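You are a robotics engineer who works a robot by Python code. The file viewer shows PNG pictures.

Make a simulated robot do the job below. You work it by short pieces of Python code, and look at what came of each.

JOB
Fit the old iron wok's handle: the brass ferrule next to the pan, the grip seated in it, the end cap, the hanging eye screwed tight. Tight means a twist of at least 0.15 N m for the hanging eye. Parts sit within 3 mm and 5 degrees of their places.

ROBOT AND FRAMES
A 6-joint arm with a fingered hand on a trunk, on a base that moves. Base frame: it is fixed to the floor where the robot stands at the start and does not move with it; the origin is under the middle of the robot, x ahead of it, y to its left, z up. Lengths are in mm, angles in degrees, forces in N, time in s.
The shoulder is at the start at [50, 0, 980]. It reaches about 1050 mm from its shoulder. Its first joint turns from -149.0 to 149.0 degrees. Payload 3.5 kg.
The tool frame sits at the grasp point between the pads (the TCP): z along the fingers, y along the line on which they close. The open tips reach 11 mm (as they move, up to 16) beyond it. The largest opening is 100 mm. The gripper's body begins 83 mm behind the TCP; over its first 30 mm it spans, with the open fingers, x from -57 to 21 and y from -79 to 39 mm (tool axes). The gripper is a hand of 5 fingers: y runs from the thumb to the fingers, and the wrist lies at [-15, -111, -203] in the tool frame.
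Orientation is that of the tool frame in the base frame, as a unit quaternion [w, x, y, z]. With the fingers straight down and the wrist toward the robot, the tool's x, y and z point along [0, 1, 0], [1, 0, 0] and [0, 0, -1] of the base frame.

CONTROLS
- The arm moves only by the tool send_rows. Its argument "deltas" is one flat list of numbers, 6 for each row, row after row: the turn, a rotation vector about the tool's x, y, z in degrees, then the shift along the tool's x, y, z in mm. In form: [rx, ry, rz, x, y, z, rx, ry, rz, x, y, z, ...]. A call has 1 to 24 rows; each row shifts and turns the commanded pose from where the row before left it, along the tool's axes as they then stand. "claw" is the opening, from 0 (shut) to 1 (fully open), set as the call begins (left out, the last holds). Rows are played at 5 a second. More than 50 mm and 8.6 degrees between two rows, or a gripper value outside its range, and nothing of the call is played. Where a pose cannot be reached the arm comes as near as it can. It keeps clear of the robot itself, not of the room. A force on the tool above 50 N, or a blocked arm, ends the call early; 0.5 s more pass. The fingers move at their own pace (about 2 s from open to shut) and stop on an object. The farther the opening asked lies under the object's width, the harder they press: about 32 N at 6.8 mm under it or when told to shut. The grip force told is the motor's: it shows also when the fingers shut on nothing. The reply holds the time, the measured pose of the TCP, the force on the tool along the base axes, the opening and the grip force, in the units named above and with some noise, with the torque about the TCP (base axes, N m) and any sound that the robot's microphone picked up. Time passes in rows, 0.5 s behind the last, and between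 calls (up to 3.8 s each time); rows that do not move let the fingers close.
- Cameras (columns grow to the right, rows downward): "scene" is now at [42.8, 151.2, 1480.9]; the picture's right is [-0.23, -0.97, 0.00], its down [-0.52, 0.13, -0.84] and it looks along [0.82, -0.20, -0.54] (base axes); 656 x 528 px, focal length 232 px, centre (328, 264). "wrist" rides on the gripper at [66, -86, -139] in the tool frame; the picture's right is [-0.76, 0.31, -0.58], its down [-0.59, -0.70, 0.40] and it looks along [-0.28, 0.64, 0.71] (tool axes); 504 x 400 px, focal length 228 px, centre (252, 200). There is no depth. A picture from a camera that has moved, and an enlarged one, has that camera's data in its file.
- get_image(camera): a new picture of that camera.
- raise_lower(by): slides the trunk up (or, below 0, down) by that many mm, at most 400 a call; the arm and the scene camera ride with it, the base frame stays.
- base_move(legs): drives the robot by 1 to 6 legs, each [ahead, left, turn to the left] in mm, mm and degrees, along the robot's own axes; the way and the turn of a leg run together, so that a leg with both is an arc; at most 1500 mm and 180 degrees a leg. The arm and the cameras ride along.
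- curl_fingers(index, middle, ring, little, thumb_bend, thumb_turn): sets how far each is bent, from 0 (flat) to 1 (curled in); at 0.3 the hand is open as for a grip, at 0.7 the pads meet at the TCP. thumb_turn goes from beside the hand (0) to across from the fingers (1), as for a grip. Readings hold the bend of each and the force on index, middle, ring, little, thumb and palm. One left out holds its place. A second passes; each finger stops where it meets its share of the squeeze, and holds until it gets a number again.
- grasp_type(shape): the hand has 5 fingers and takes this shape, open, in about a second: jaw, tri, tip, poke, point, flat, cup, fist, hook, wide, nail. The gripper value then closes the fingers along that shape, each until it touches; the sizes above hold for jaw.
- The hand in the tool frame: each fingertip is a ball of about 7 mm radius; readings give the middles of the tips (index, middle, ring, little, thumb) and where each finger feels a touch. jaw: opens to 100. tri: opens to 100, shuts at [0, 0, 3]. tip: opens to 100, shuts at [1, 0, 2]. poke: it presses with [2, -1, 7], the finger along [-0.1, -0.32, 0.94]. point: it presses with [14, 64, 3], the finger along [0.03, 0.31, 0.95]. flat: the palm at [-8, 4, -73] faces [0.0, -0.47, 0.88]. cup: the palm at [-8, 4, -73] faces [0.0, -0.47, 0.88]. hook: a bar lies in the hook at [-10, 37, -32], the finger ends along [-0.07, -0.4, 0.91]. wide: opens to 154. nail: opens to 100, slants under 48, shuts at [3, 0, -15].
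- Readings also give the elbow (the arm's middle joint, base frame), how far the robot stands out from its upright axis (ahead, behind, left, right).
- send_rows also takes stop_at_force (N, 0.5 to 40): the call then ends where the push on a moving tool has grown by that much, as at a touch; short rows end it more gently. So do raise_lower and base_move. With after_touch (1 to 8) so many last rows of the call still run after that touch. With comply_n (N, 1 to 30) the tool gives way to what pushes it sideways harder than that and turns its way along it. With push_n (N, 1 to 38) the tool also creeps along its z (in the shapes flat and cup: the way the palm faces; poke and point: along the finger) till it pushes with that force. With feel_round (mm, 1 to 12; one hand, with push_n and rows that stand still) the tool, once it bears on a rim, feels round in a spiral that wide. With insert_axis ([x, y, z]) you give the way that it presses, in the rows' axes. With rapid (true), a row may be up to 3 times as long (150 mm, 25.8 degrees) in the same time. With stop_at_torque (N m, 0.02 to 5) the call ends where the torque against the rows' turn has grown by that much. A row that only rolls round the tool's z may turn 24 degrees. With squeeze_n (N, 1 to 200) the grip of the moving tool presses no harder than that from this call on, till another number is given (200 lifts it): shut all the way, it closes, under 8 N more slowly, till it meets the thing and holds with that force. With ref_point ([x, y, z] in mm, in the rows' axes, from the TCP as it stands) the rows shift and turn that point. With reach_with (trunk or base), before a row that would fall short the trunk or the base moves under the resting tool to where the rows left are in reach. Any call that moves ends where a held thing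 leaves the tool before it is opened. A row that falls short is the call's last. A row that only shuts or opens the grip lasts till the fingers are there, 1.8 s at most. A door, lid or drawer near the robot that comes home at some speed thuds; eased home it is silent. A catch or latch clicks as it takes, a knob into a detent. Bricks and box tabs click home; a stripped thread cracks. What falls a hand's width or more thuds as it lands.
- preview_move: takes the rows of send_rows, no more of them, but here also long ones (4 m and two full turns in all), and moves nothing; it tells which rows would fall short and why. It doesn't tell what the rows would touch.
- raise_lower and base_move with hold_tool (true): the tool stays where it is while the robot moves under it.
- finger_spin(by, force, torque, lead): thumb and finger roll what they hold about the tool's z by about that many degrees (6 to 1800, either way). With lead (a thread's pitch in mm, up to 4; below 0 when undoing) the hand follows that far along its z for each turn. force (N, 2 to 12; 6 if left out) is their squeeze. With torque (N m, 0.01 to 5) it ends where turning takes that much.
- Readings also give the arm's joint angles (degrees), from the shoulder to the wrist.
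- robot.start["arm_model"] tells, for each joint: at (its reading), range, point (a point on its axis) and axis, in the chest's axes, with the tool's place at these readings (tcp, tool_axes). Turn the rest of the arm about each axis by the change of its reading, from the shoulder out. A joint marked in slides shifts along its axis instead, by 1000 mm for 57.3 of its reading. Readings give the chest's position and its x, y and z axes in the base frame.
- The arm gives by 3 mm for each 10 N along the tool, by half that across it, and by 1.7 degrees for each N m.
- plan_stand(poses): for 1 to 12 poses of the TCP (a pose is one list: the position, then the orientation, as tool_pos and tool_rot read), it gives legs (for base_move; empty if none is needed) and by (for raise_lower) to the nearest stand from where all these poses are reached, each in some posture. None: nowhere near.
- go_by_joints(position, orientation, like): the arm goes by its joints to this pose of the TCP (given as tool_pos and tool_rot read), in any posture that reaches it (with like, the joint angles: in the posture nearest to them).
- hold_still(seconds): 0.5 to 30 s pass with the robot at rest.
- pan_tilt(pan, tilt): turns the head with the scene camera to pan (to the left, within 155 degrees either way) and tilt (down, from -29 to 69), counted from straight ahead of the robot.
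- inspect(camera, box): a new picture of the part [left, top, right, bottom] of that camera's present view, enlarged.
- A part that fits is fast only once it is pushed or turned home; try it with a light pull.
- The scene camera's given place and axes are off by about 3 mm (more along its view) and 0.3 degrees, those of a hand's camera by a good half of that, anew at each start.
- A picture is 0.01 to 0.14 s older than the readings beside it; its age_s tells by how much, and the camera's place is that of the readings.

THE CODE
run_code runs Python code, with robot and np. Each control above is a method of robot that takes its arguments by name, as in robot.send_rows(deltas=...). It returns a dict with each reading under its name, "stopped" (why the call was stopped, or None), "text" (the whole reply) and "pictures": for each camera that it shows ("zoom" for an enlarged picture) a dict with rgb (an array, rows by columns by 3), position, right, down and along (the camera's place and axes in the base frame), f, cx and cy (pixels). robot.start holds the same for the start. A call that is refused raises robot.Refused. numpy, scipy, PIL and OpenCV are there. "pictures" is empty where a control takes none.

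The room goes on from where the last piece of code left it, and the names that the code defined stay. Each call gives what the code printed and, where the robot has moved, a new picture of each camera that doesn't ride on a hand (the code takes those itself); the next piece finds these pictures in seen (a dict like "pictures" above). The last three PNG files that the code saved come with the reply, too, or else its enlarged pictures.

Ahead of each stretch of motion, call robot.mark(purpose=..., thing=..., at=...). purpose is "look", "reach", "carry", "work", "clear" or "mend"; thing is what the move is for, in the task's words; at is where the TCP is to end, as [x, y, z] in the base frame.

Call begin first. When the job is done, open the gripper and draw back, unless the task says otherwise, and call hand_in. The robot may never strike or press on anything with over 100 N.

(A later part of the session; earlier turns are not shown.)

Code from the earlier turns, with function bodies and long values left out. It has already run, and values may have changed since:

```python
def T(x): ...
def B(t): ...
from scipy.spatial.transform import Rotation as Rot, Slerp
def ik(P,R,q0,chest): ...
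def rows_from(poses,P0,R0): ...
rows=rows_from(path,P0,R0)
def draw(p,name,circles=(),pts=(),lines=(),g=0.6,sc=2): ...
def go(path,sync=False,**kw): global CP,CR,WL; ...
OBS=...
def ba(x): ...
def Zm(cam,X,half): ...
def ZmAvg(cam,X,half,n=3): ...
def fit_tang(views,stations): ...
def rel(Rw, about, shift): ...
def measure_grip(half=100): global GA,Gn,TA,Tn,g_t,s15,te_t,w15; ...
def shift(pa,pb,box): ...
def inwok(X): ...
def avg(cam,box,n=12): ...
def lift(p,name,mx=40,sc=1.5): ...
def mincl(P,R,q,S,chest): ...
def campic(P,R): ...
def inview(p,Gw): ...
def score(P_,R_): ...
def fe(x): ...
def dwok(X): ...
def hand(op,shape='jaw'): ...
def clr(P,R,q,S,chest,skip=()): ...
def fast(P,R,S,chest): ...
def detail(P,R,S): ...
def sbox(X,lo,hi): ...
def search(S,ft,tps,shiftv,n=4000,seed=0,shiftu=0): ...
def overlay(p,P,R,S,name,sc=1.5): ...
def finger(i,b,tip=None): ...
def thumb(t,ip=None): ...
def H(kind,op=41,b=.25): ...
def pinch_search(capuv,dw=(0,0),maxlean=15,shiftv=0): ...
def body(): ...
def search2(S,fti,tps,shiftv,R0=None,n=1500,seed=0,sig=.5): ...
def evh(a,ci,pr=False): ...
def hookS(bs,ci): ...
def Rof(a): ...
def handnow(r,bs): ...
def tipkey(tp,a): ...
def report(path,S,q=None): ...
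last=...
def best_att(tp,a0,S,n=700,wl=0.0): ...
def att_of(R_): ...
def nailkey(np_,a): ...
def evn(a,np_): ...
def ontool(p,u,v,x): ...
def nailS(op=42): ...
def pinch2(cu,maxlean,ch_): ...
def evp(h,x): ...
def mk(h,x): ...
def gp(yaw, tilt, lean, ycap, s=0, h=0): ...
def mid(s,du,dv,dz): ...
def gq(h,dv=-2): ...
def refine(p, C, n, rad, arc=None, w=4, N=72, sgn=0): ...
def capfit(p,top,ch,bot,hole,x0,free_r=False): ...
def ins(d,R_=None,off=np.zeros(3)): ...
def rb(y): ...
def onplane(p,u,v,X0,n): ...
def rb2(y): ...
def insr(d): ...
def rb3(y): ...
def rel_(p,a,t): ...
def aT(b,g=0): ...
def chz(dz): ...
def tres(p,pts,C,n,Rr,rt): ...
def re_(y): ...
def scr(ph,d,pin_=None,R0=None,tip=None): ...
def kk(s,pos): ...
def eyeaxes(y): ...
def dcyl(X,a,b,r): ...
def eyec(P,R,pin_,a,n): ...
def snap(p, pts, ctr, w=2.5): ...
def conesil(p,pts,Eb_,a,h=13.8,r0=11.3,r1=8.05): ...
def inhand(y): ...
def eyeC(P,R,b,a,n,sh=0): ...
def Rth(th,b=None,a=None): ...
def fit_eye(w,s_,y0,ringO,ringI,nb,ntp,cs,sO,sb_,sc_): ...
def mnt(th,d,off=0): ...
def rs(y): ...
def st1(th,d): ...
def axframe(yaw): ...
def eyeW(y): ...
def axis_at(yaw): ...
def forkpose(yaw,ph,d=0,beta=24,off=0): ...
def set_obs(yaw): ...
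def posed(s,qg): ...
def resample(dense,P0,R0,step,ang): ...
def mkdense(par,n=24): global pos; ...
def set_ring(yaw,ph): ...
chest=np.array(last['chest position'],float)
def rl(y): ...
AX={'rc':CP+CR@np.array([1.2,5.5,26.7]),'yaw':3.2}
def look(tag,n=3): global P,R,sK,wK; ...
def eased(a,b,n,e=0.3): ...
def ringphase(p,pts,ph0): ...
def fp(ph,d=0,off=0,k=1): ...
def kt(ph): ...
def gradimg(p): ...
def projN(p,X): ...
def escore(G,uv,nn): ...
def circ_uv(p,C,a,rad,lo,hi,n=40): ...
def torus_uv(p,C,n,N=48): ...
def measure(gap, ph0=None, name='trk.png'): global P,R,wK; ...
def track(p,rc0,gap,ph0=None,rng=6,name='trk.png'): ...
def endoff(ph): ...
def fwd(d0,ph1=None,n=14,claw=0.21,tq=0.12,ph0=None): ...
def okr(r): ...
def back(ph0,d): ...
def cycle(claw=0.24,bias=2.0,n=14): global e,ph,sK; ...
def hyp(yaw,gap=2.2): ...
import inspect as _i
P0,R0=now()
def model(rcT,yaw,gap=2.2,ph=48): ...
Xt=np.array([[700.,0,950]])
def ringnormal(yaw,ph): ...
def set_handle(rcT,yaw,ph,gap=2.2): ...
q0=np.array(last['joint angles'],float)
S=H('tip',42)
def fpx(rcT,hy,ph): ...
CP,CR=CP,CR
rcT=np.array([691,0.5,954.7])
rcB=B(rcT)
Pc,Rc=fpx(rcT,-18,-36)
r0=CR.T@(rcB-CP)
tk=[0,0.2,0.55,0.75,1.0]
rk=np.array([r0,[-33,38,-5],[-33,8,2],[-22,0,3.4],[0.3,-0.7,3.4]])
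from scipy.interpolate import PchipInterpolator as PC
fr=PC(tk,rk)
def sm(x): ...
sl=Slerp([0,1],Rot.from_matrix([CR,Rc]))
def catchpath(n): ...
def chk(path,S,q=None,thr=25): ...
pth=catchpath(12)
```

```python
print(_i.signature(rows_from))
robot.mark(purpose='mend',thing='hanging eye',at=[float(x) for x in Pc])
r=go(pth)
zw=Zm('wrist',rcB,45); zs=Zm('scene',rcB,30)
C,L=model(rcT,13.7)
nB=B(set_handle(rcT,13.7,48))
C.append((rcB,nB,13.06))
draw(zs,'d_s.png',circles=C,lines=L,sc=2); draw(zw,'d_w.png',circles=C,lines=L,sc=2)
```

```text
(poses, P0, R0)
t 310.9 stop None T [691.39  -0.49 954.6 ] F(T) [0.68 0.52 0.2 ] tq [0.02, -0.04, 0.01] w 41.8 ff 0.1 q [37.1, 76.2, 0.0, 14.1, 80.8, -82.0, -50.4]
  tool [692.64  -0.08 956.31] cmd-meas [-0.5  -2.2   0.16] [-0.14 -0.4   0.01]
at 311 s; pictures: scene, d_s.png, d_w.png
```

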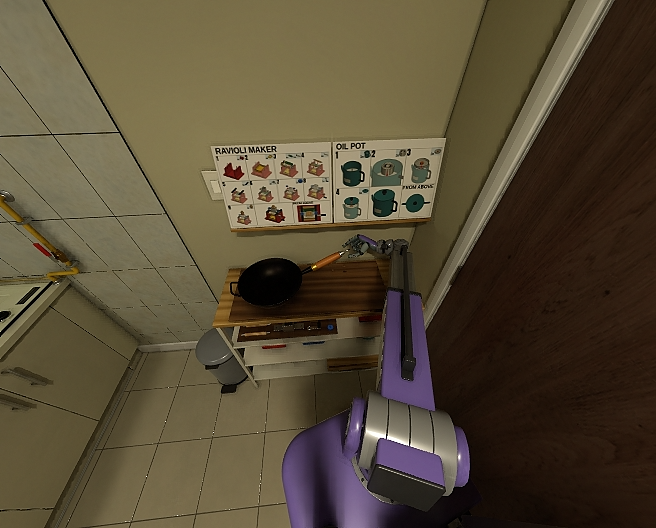

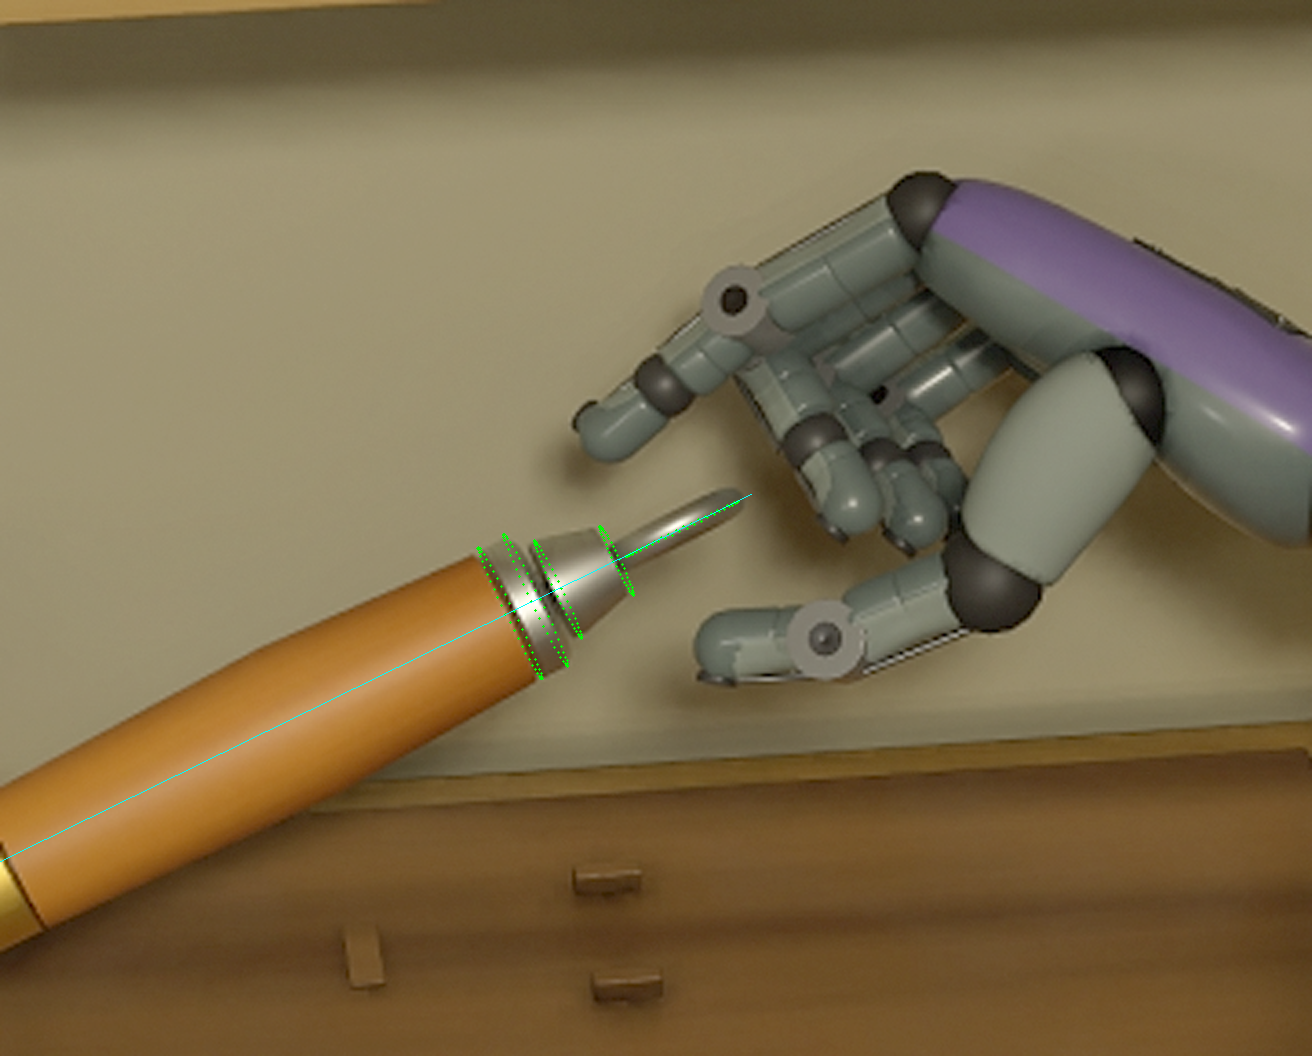

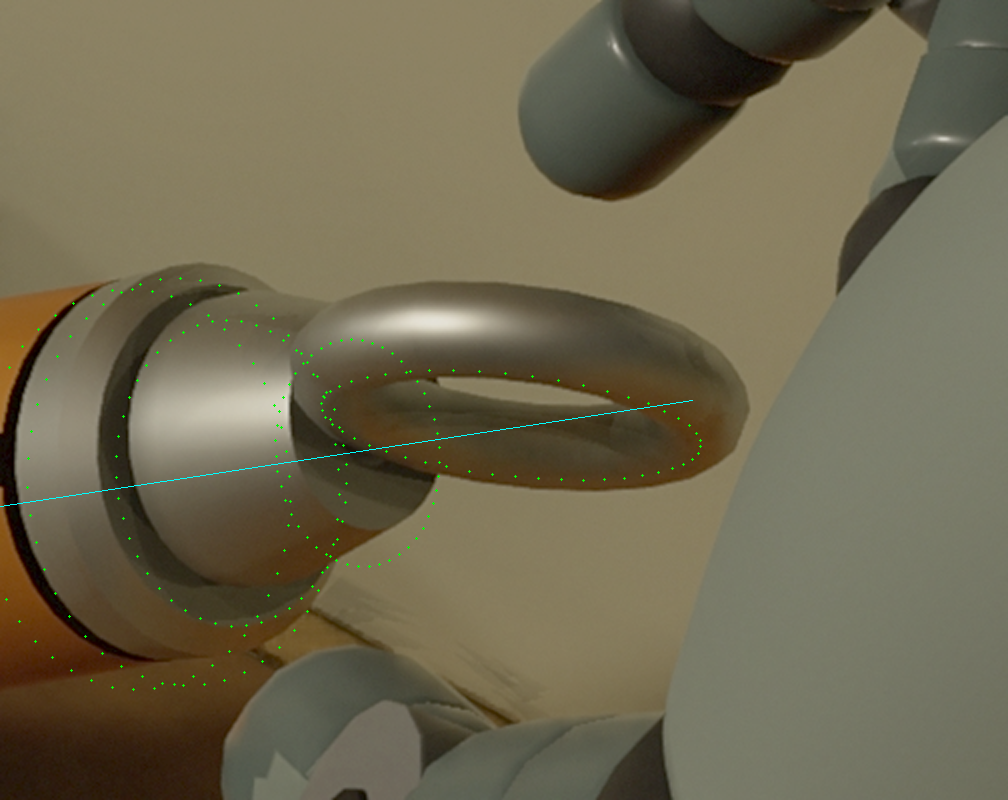

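```python
PV=np.array([611,312.]); Rr=321.6
def arcpose(t):
    a=np.radians(14.4+(-2.4-14.4)*t)
    rc_=[PV[0]+Rr*np.sin(a),PV[1]-Rr*np.cos(a),954.7]
    return fpx(rc_,-18+15*t,-36+4*t)
ts=[0,0,0.0,0.01]+[0.01+0.99*(0.3*x+0.7*sm(x)) for x in np.linspace(0,1,16)[1:]]
pth=[arcpose(t) for t in ts[1:]]
sk=dict(OBS)
q=np.array(last['joint angles'],float)
for P,R in pth[::4]+pth[-1:]:
    o=ik(P,R,q,chest); q=o[0]; c=clr(P,R,q,H('tip',4),chest); print(T(P).round(0),q.round(0),{k:round(c[k]) for k in ('wall','side','ledge','board')})
pv=robot.preview_move(deltas=rows_from(pth,CP,CR)); print(pv['text'])
```

```text
[692.  -2. 956.] [ 37.  76.   0.  14.  81. -82. -50.] {'wall': 24, 'side': 73, 'ledge': 44, 'board': 129}
[685.  -4. 956.] [ 37.  76.   0.  14.  80. -83. -50.] {'wall': 30, 'side': 70, 'ledge': 45, 'board': 129}
[658.  -9. 956.] [ 38.  76.   0.  14.  79. -88. -50.] {'wall': 51, 'side': 60, 'ledge': 48, 'board': 128}
[625. -12. 956.] [ 39.  76.   0.  13.  77. -94. -50.] {'wall': 76, 'side': 54, 'ledge': 54, 'board': 127}
[602. -12. 956.] [ 40.  76.   0.  13.  76. -97. -50.] {'wall': 95, 'side': 52, 'ledge': 59, 'board': 126}
[599. -12. 956.] [ 40.  76.   0.  13.  76. -98. -50.] {'wall': 98, 'side': 52, 'ledge': 60, 'board': 126}
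every row is in reach
fingertips at the last pose, as now bent (base frame): [[594.0, -174.0, 961.0], [566.0, -220.0, 958.0], [568.0, -235.0, 950.0], [574.0, -245.0, 945.0], [544.0, -190.0, 943.0]]
at 311 s; pictures: scene
```

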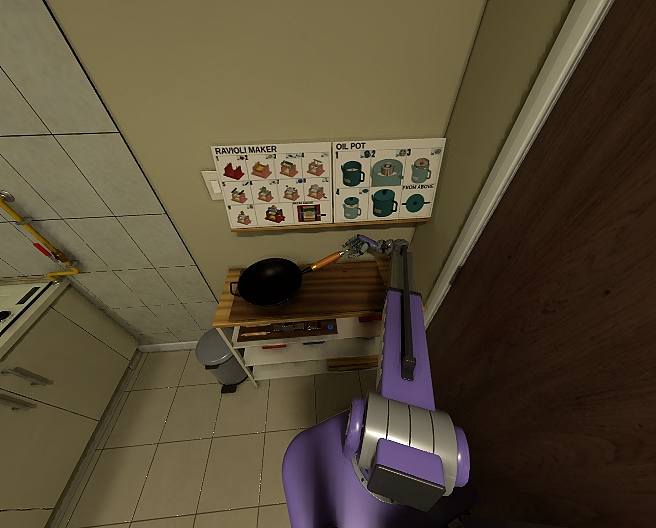

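```python
robot.mark(purpose='mend',thing='wok handle',at=[float(x) for x in pth[-1][0]])
r=go(pth,claw=0.04)
print(last['fingertips'],last['finger forces'])
rcT=np.array([602,-9.5,954.7]); rcB=B(rcT)
zw=Zm('wrist',rcB,45); zs=Zm('scene',rcB+B([0,30,0]),30)
C,L=model(rcT,-1.6)
nB=B(set_handle(rcT,-1.6,48))
C.append((rcB,nB,13.06))
draw(zs,'e_s.png',circles=C,lines=L,sc=2); draw(zw,'e_w.png',circles=C,lines=L,sc=2)
```

```text
t 318.4 stop None T [599.79 -10.87 953.1 ] F(T) [ 0.6 -1.6  1.1] tq [-0.01, -0.03, 0.01] w 4.6 ff 0.1 q [39.7, 75.6, 0.0, 12.6, 76.2, -97.8, -50.7]
  | touch: [[2.3, 8.0, 7.7], -, -, -, -]
  tool [600.41 -10.61 954.11] cmd-meas [-1.   -1.14  2.23] [ 0.07 -0.    0.19]
[[0.9, 10.4, 2.0], [-9.0, -11.7, -32.0], [-23.5, -15.7, -40.8], [-32.8, -16.3, -49.1], [0.0, -9.2, 2.9]] [1.3, 0.0, 0.0, 0.1, 0.0, 0.0]
at 318 s; pictures: scene, e_s.png, e_w.png
```

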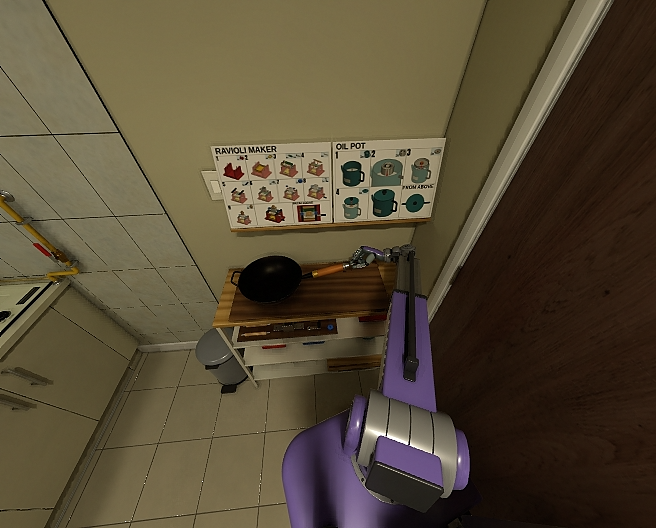

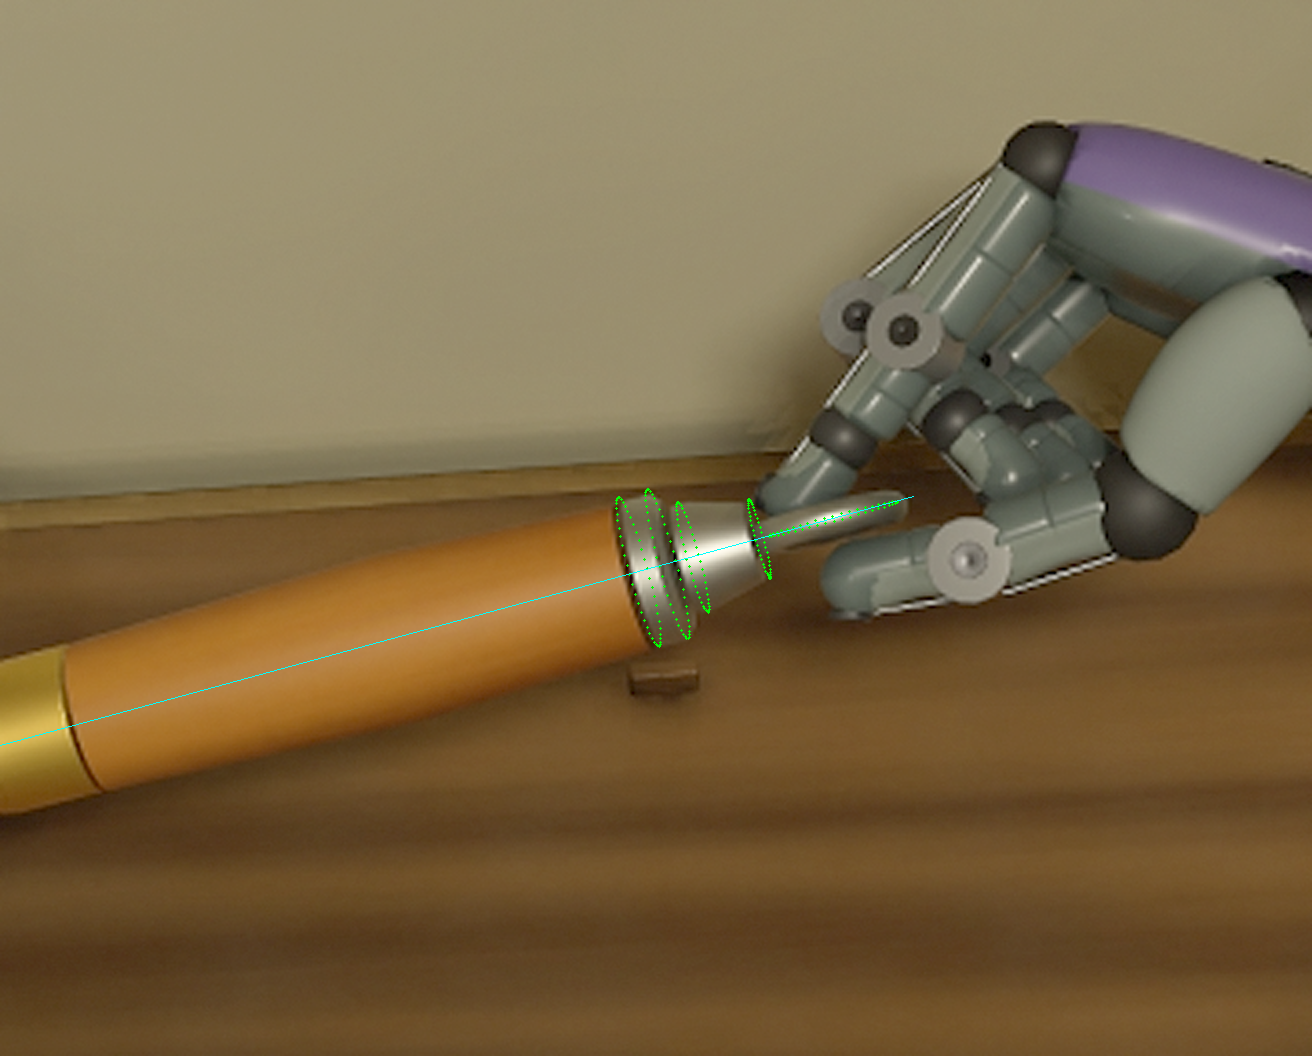

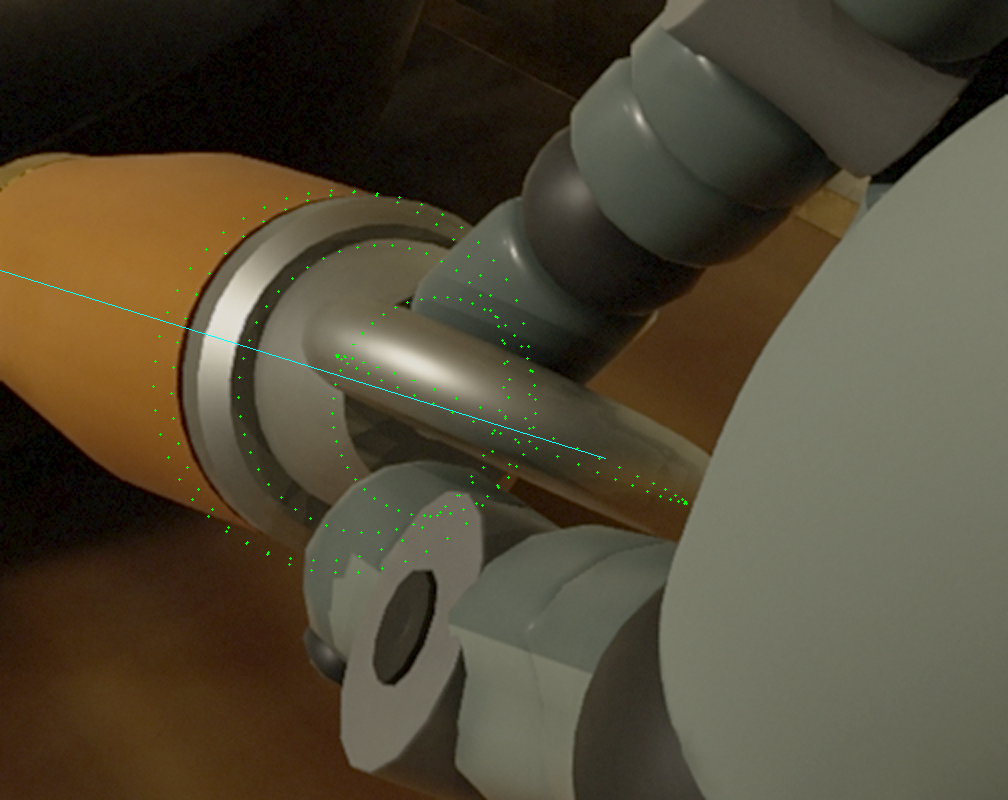

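```python
AX.update(rc=B([602,-10.0,954.7]),yaw=-1.6,tilt=1.4,dip=1,d=0.0)
Dn,Un,Nn=axframe(AX['yaw'])
Pq,Rq=fp(-32,0); print(T(Pq),T(CP),np.degrees(Rot.from_matrix(Rq.T@CR).magnitude()))
out=measure(2.2,48,'trk.png'); print(out, T(out[0]))
zs=ZmAvg('scene',AX['rc']+Dn*15,12) if False else Zm('scene',AX['rc']+Dn*15,14)
C,L=model(T(AX['rc']),-1.6); C.append((AX['rc'],nB,13.06))
draw(zs,'f_s.png',circles=C,lines=L,sc=2)
print([endoff(p) for p in (-32,0,90,140,162)])
print(eased(0,100,10,0.2),eased(0,100,10))
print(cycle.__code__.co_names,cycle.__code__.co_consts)
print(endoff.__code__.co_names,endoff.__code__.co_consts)
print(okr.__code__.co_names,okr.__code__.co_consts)
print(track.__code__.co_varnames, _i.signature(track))
```

```text
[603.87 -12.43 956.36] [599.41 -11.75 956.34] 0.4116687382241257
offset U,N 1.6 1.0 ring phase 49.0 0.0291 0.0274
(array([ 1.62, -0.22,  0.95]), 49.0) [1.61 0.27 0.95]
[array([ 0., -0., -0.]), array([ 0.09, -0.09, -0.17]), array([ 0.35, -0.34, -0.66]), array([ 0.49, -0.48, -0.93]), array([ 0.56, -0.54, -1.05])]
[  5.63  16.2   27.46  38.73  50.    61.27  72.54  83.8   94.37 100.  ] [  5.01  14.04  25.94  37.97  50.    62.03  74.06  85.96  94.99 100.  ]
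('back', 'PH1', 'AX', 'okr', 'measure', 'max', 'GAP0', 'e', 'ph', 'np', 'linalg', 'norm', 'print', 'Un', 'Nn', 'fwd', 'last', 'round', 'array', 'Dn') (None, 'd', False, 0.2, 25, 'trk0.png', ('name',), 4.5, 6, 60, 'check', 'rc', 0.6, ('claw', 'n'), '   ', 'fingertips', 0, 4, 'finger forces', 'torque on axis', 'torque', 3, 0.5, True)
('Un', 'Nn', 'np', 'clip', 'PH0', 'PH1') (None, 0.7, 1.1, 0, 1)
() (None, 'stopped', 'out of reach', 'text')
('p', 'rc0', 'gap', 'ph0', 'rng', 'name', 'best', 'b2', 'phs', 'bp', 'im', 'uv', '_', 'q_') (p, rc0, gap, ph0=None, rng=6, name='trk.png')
at 318 s; pictures: trk.png, f_s.png
```

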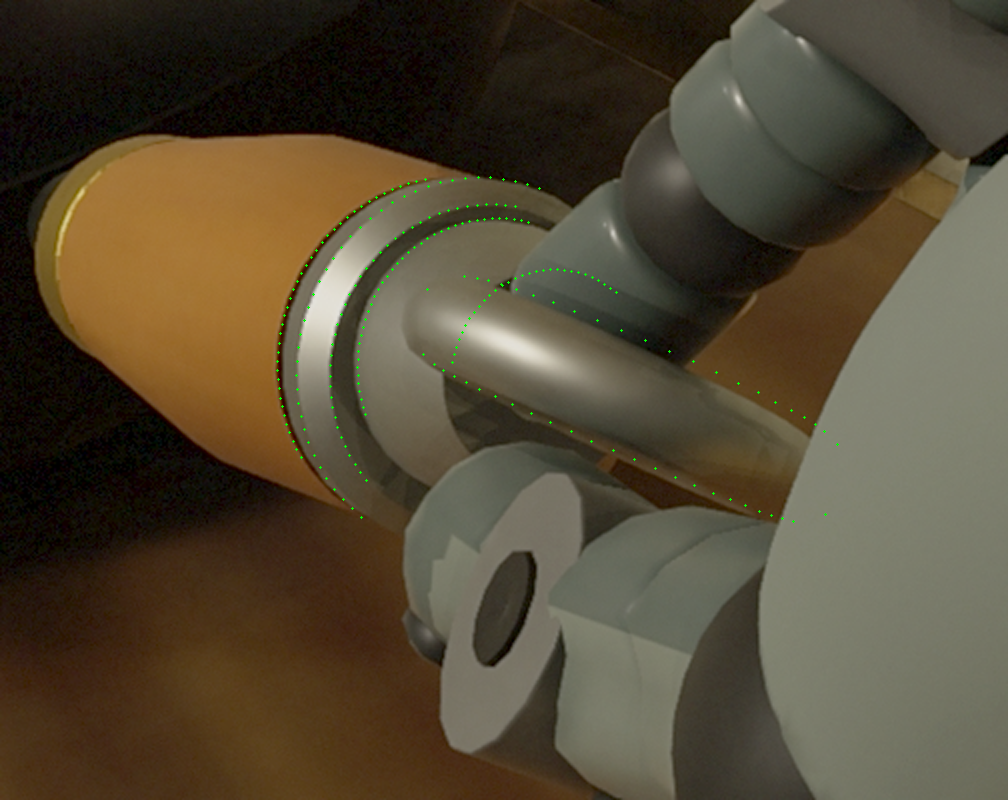

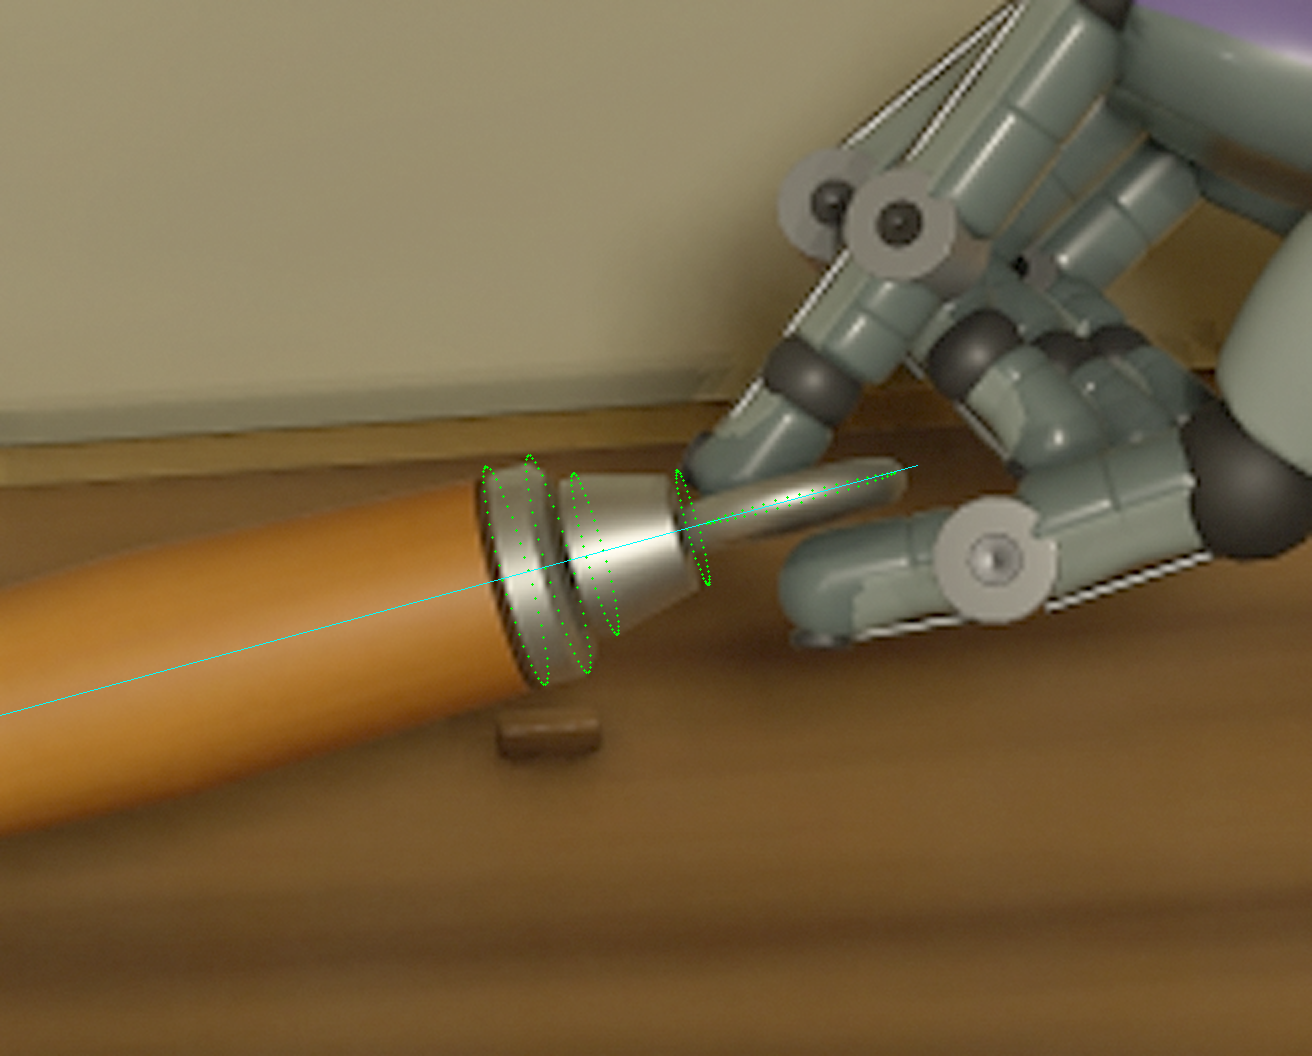

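```python
AX['rc']=AX['rc']+out[0]; GAP0=2.2
def fwd2(ph0=-32,ph1=162,n=14,claw=0.14,tq=0.12,sq=25,rapid=True,e=0.3):
    d0=AX['d']; phs=eased(ph0,ph1,n,e); path=[]
    for p in phs:
        P,R=fp(p,d0+(p-ph0)/390); path.append((P+endoff(p),R))
    robot.mark(purpose='work',thing='hanging eye',at=[float(x) for x in path[-1][0]])
    kw=dict(claw=claw,stop_at_torque=tq,squeeze_n=sq)
    if rapid: kw['rapid']=True
    r=go(path,**kw); AX['d']=d0+(ph1-ph0)/390
    print('   tips',last['fingertips'][0],last['fingertips'][4],'ff',last['finger forces'],'axis torque',round(float(np.array(last['torque'])@Dn),3))
    return r
# clearance check over the roll
q=np.array(last['joint angles'],float)
for p in range(-32,163,32):
    P,R=fp(p,0); o=ik(P,R,q,chest); q=o[0]; c=clr(P,R,q,H('tip',14),chest); print(p,q.round(0),{k:round(c[k]) for k in ('wall','side','ledge','board')})
pv=robot.preview_move(deltas=rows_from([fp(p,0) for p in eased(-32,162,14)],CP,CR)); print(pv['text'][:300])
```

```text
-32 [ 40.  76.   0.  13.  76. -98. -51.] {'wall': 92, 'side': 52, 'ledge': 55, 'board': 127}
0 [ 40.  76.   0.  12.  72. -95. -20.] {'wall': 106, 'side': 50, 'ledge': 60, 'board': 105}
32 [ 40.  76.   0.  12.  66. -94.  12.] {'wall': 110, 'side': 50, 'ledge': 36, 'board': 88}
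64 [ 40.  77.   0.  12.  61. -97.  43.] {'wall': 110, 'side': 51, 'ledge': 45, 'board': 84}
96 [  40.   77.    0.   11.   58. -102.   75.] {'wall': 95, 'side': 52, 'ledge': 53, 'board': 96}
128 [  39.   78.    0.   12.   59. -107.  107.] {'wall': 103, 'side': 54, 'ledge': 44, 'board': 103}
160 [  39.   78.    0.   12.   62. -112.  140.] {'wall': 129, 'side': 55, 'ledge': 36, 'board': 122}
every row is in reach
fingertips at the last pose, as now bent (base frame): [[566.0, -179.0, 949.0], [555.0, -213.0, 971.0], [548.0, -216.0, 987.0], [541.0, -218.0, 996.0], [580.0, -190.0, 957.0]]
at 318 s; pictures: scene
```

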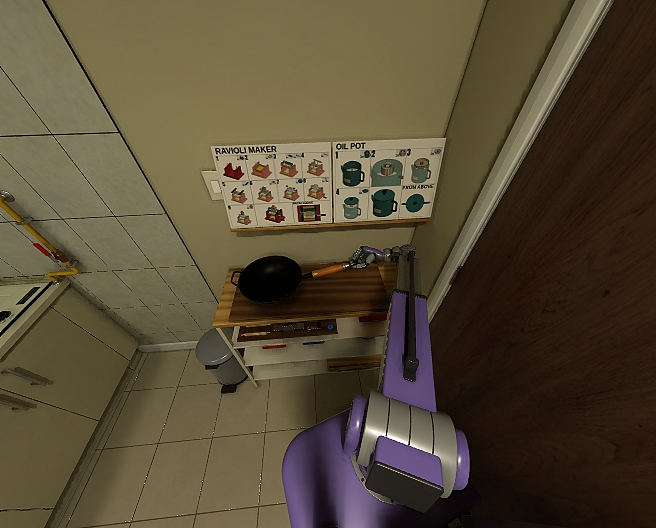

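```python
r=fwd2()
out=measure(GAP0-AX['d'],212,'trk.png'); print(T(out[0]),out[1])
zs=Zm('scene',AX['rc']+Dn*15,14)
C,L=model(T(AX['rc']+Dn*(AX['d']+1.2)),-1.6,GAP0-AX['d'])
draw(zs,'f_s.png',circles=C,lines=L,sc=2)
```

```text
t 321.7 stop None T [602.1   -9.85 952.8 ] F(T) [-1.08 -0.23  0.3 ] tq [-0.02, -0.01, 0.02] w 12.5 ff 0.1 q [38.8, 78.0, 0.0, 12.1, 62.7, -112.3, 142.3]
  | touch: [[-3.7, 9.3, 4.4], -, -, -, [4.5, -11.8, -2.3]]
  tool [601.12 -10.45 953.15] cmd-meas [ 0.9  -1.77  1.7 ] [ 0.18  0.14 -0.24]
   tips [1.2, 13.2, 3.1] [0.6, -15.1, 2.9] ff [0.9, 0.1, 0.0, 0.0, 1.8, 0.0] axis torque -0.021
offset U,N 0.5 -1.3 ring phase 208.0 0.0331 0.0276
[ 0.49 -0.41 -1.24] 208.0
at 322 s; pictures: scene, trk.png, f_s.png
```

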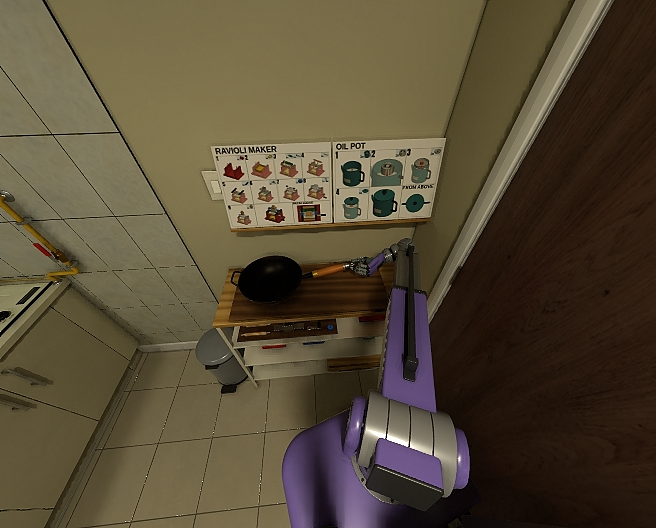

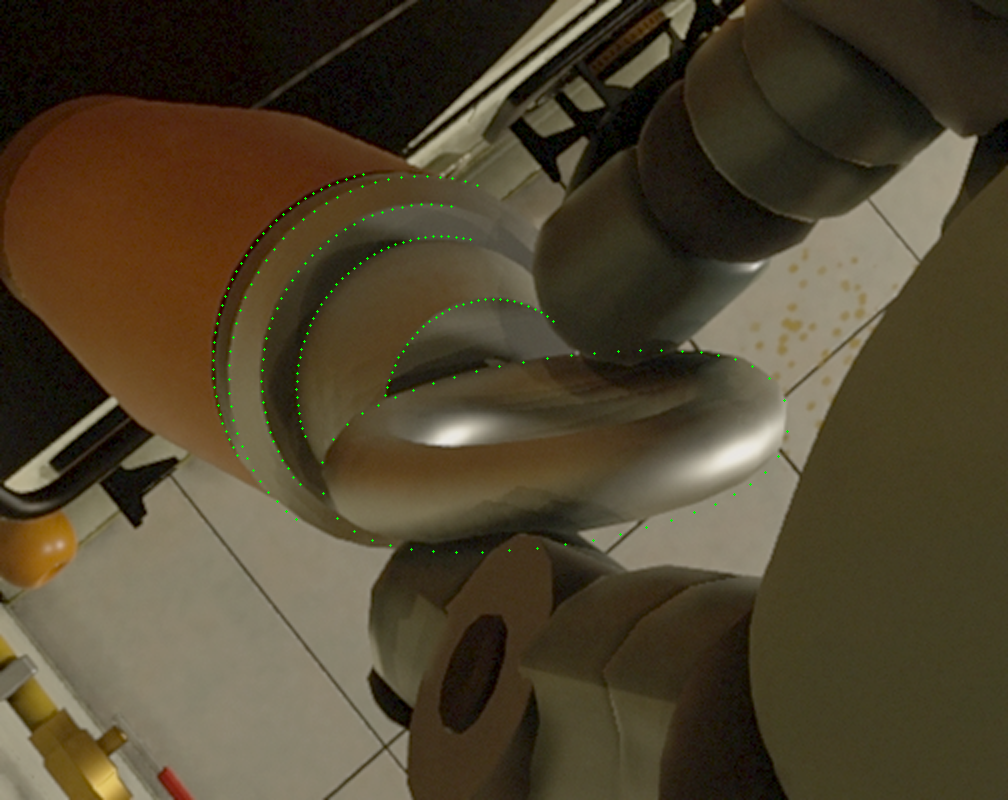

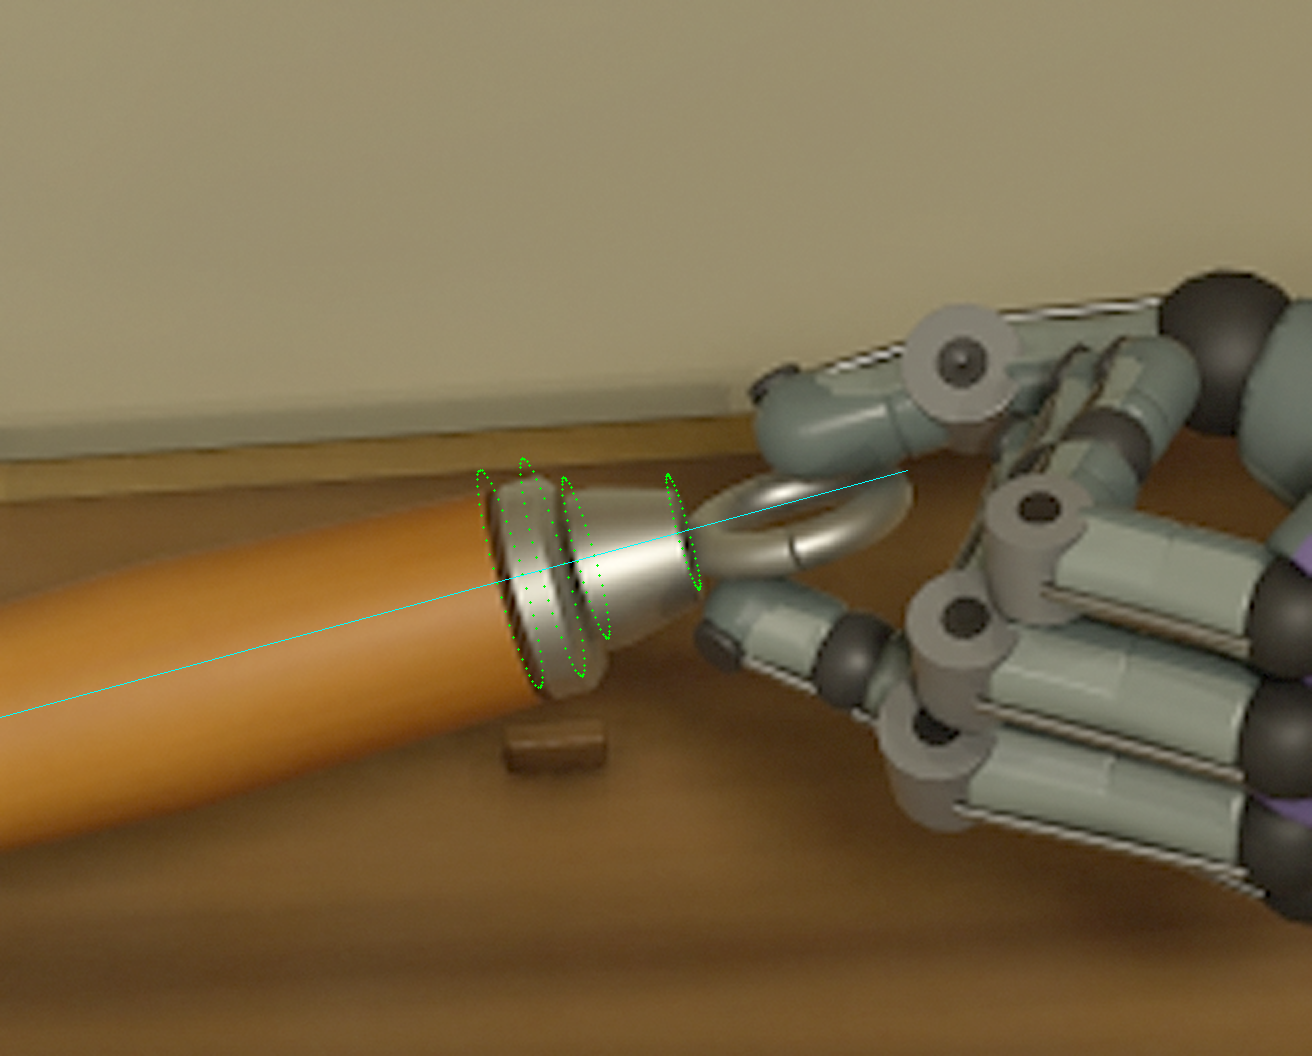

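```python
def back2(ph0=162,ph1=-32,n=12,claw=0.46):
    path=[]
    for p in np.r_[ph0-2,eased(ph0-2,ph1,n,0.3)]:
        P,R=fp(p,AX['d']); path.append((P+endoff(p),R))
    robot.mark(purpose='reach',thing='hanging eye',at=[float(x) for x in path[-1][0]])
    return go(path,claw=claw,rapid=True)
def good(r): return (not r['stopped']) and 'out of reach' not in r['text']
print(np.diff(np.r_[162,160,eased(160,-32,12,0.3)]).round(1))
r=back2()
o0=measure(GAP0-AX['d'],28,'trk0.png'); print(T(o0[0]),o0[1])
if good(r) and np.linalg.norm(o0[0])<3.5 and 12<o0[1]<50:
    AX['rc']=AX['rc']+o0[0]*0.8
    r=fwd2()
    out=measure(GAP0-AX['d'],208,'trk.png'); print(T(out[0]),out[1])
zs=Zm('scene',AX['rc']+Dn*15,14)
draw(zs,'f_s.png',sc=2)
```

```text
[ -2.   -7.5 -12.8 -17.9 -19.2 -19.2 -19.2 -19.2 -19.2 -19.2 -17.9 -12.8
  -7.5]
t 324.7 stop None T [606.4   -8.21 954.2 ] F(T) [ 0.56 -0.46 -0.5 ] tq [0.03, 0.0, 0.01] w 50.5 ff 0.1 q [39.4, 75.8, 0.0, 12.8, 76.1, -97.5, -50.9]
  tool [605.2   -7.69 955.85] cmd-meas [ 0.29 -4.    1.31] [-0.1   0.1   0.19]
offset U,N 2.5 -0.8 ring phase 29.0 0.0382 0.0319
[ 2.49 -0.31 -0.76] 29.0
t 328.0 stop None T [602.98  -9.68 952.7 ] F(T) [-0.7  -1.47  1.3 ] tq [-0.03, 0.01, 0.06] w 1.4 ff 0.3 q [38.7, 77.9, 0.0, 12.2, 62.6, -112.2, 142.2]
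  | touch: [[-2.4, 8.3, 6.4], -, -, -, [2.9, -10.1, -7.0]]
  tool [603.52  -9.32 951.5 ] cmd-meas [ 0.51 -2.67  2.59] [ 0.26  0.13 -0.08]
   tips [2.4, 8.3, 2.2] [-1.5, -9.8, 2.8] ff [2.9, 0.1, 0.0, 0.0, 2.5, 0.0] axis torque -0.019
offset U,N -1.5 -0.8 ring phase 216.0 0.0242 0.0246
[-1.51 -0.21 -0.76] 216.0
at 328 s; pictures: scene, trk0.png, trk.png, f_s.png
```

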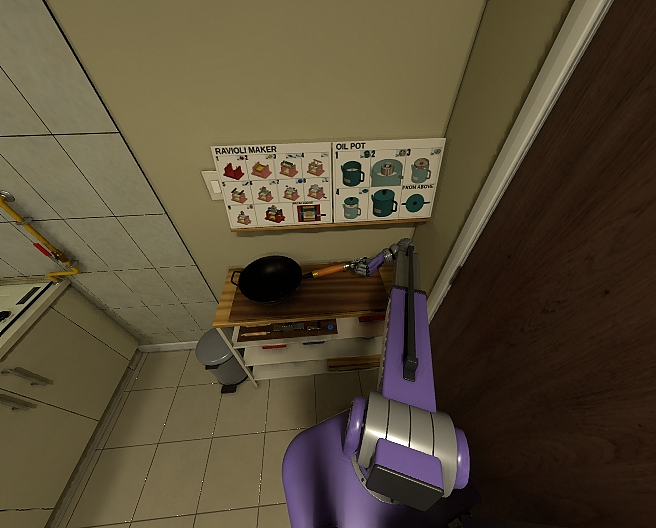

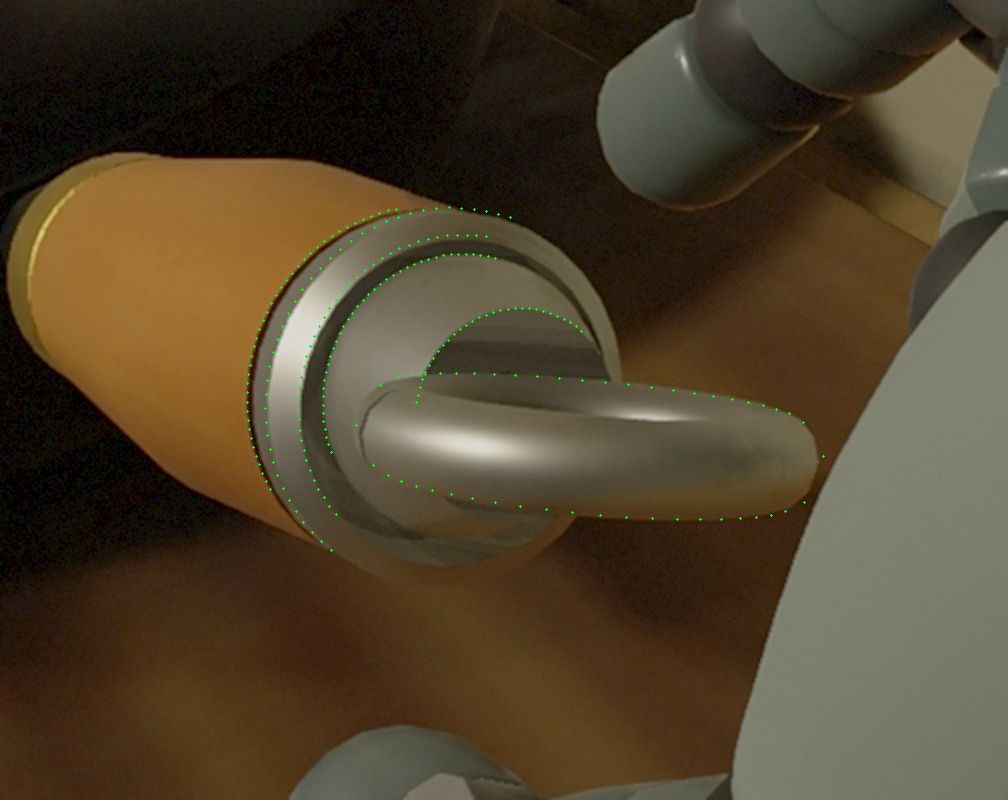

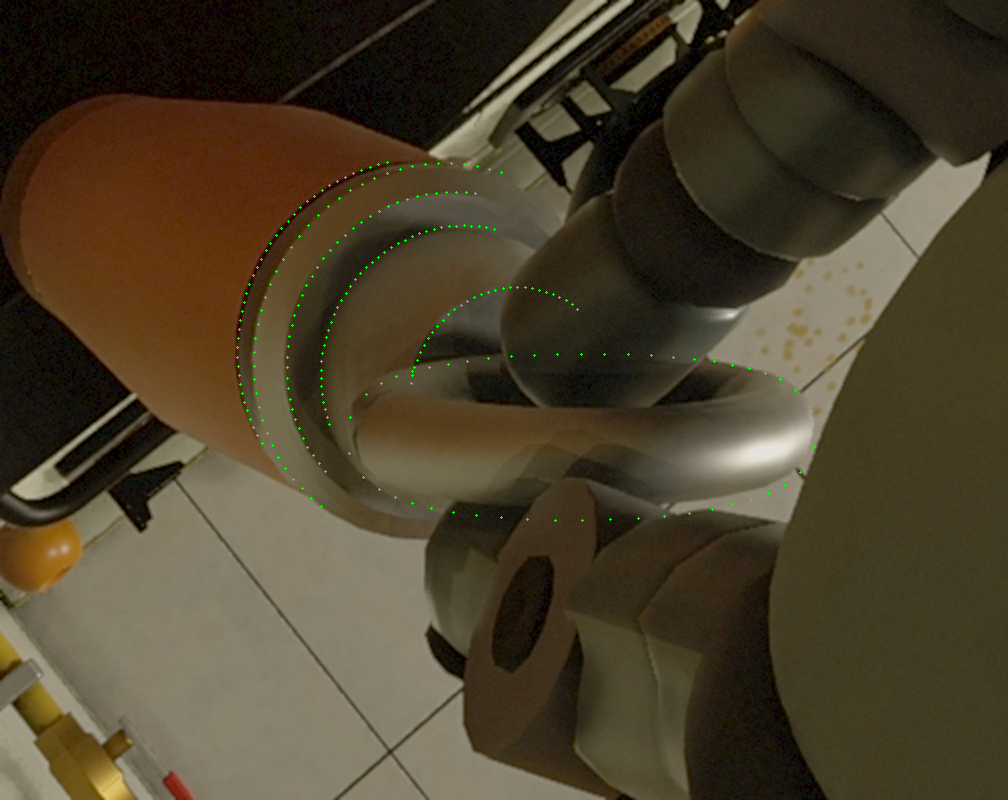

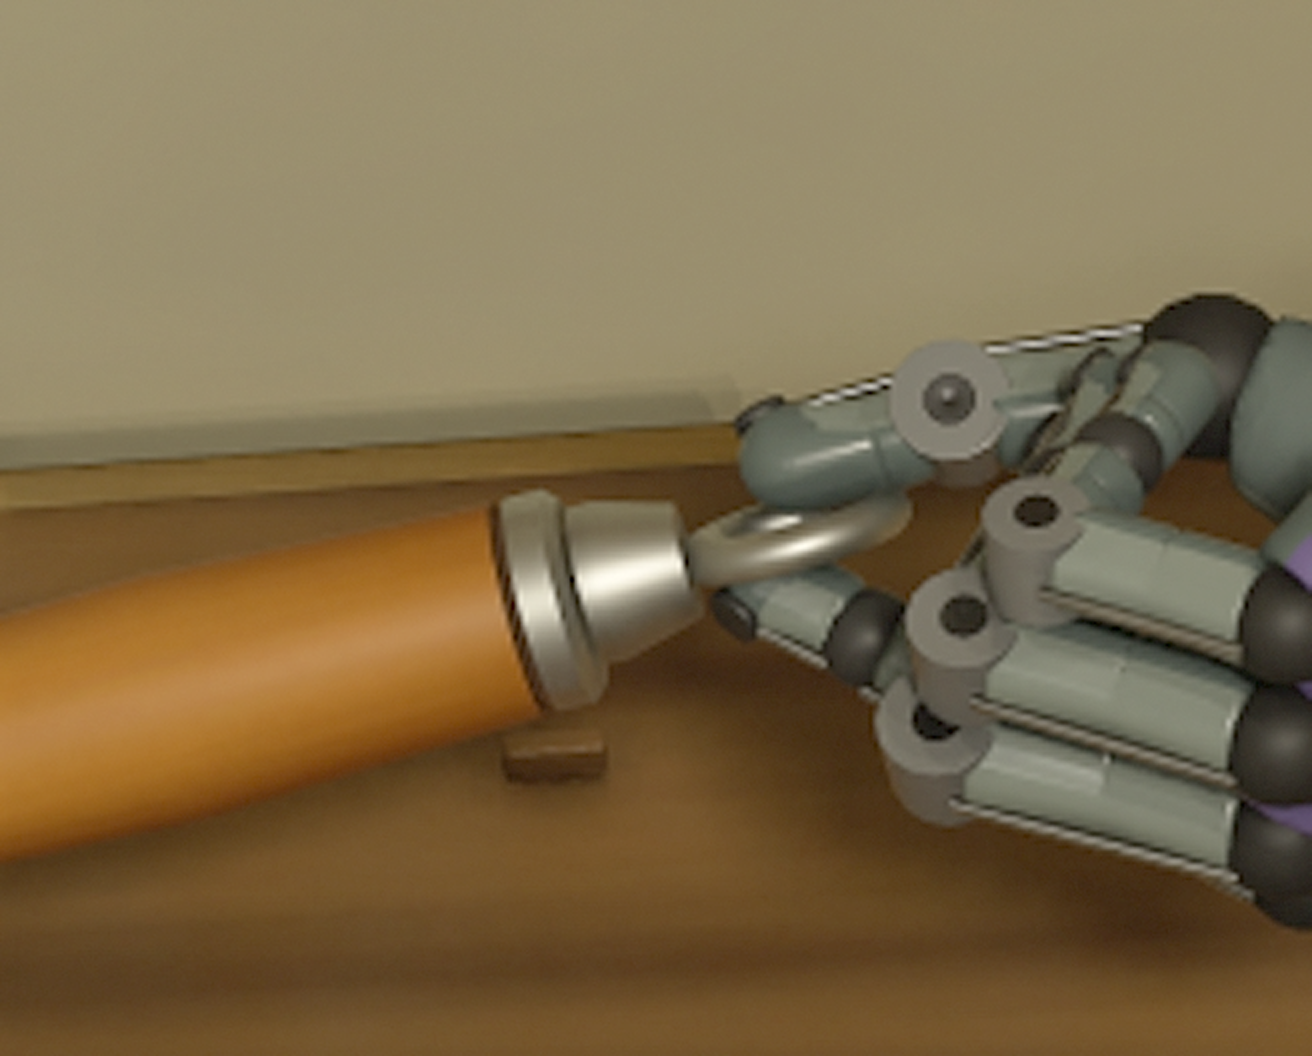

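```python
def fwd3(ph0=-32,ph1=162,n=14,claw=0.15,tq=0.10,e=0.3):
    d0=AX['d']; phs=np.r_[ph0+0.7,ph0+2,eased(ph0+2,ph1,n,e)]; path=[]
    for p in phs:
        P,R=fp(p,d0+(p-ph0)/390); path.append((P+endoff(p),R))
    robot.mark(purpose='work',thing='hanging eye',at=[float(x) for x in path[-1][0]])
    r=go(path,claw=claw,stop_at_torque=tq,rapid=True); AX['d']=d0+(ph1-ph0)/390
    print('   tips',last['fingertips'][0],last['fingertips'][4],'ff',last['finger forces'],'axis torque',round(float(np.array(last['torque'])@Dn),3))
    return r
AX['rc']=AX['rc']-Un*1.0-Dn*0.8
r=back2()
o0=measure(GAP0-AX['d'],36,'trk0.png'); print(T(o0[0]),o0[1])
if good(r) and np.linalg.norm(o0[0])<3.5 and 18<o0[1]<55:
    AX['rc']=AX['rc']+o0[0]*0.6
    r=fwd3()
    out=measure(GAP0-AX['d'],208,'trk.png'); print(T(out[0]),out[1])
zs=Zm('scene',AX['rc']+Dn*15,14)
draw(zs,'f_s.png',sc=2)
```

```text
t 331.2 stop None T [607.22  -8.49 954.3 ] F(T) [-0.09  0.29 -0.1 ] tq [0.02, 0.01, -0.01] w 51.8 ff 0.0 q [39.3, 75.7, 0.0, 12.9, 76.5, -97.6, -51.0]
  tool [604.88  -7.69 954.81] cmd-meas [ 1.59 -4.51  1.83] [ 0.09 -0.07  0.29]
offset U,N 0.7 -0.4 ring phase 37.0 0.0364 0.0305
[ 0.7  -0.14 -0.38] 37.0
t 334.9 stop None T [602.93 -10.54 951.8 ] F(T) [-0.27 -2.18  1.8 ] tq [-0.02, -0.02, 0.05] w 3.1 ff 1.2 q [38.8, 77.9, 0.0, 12.2, 62.6, -112.1, 142.1]
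  | touch: [[-2.7, 7.5, 6.0], -, -, -, [2.3, -7.9, -7.0]]
  tool [603.23 -10.05 952.2 ] cmd-meas [ 0.21 -2.28  1.76] [ 0.21  0.1  -0.03]
   tips [1.4, 8.7, 1.7] [-1.5, -8.6, 1.7] ff [2.6, 0.1, 0.0, 0.1, 2.3, 0.1] axis torque -0.039
offset U,N -1.5 -1.7 ring phase 222.0 0.0201 0.0208
[-1.51 -0.48 -1.62] 222.0
at 335 s; pictures: scene, trk0.png, trk.png, f_s.png
```

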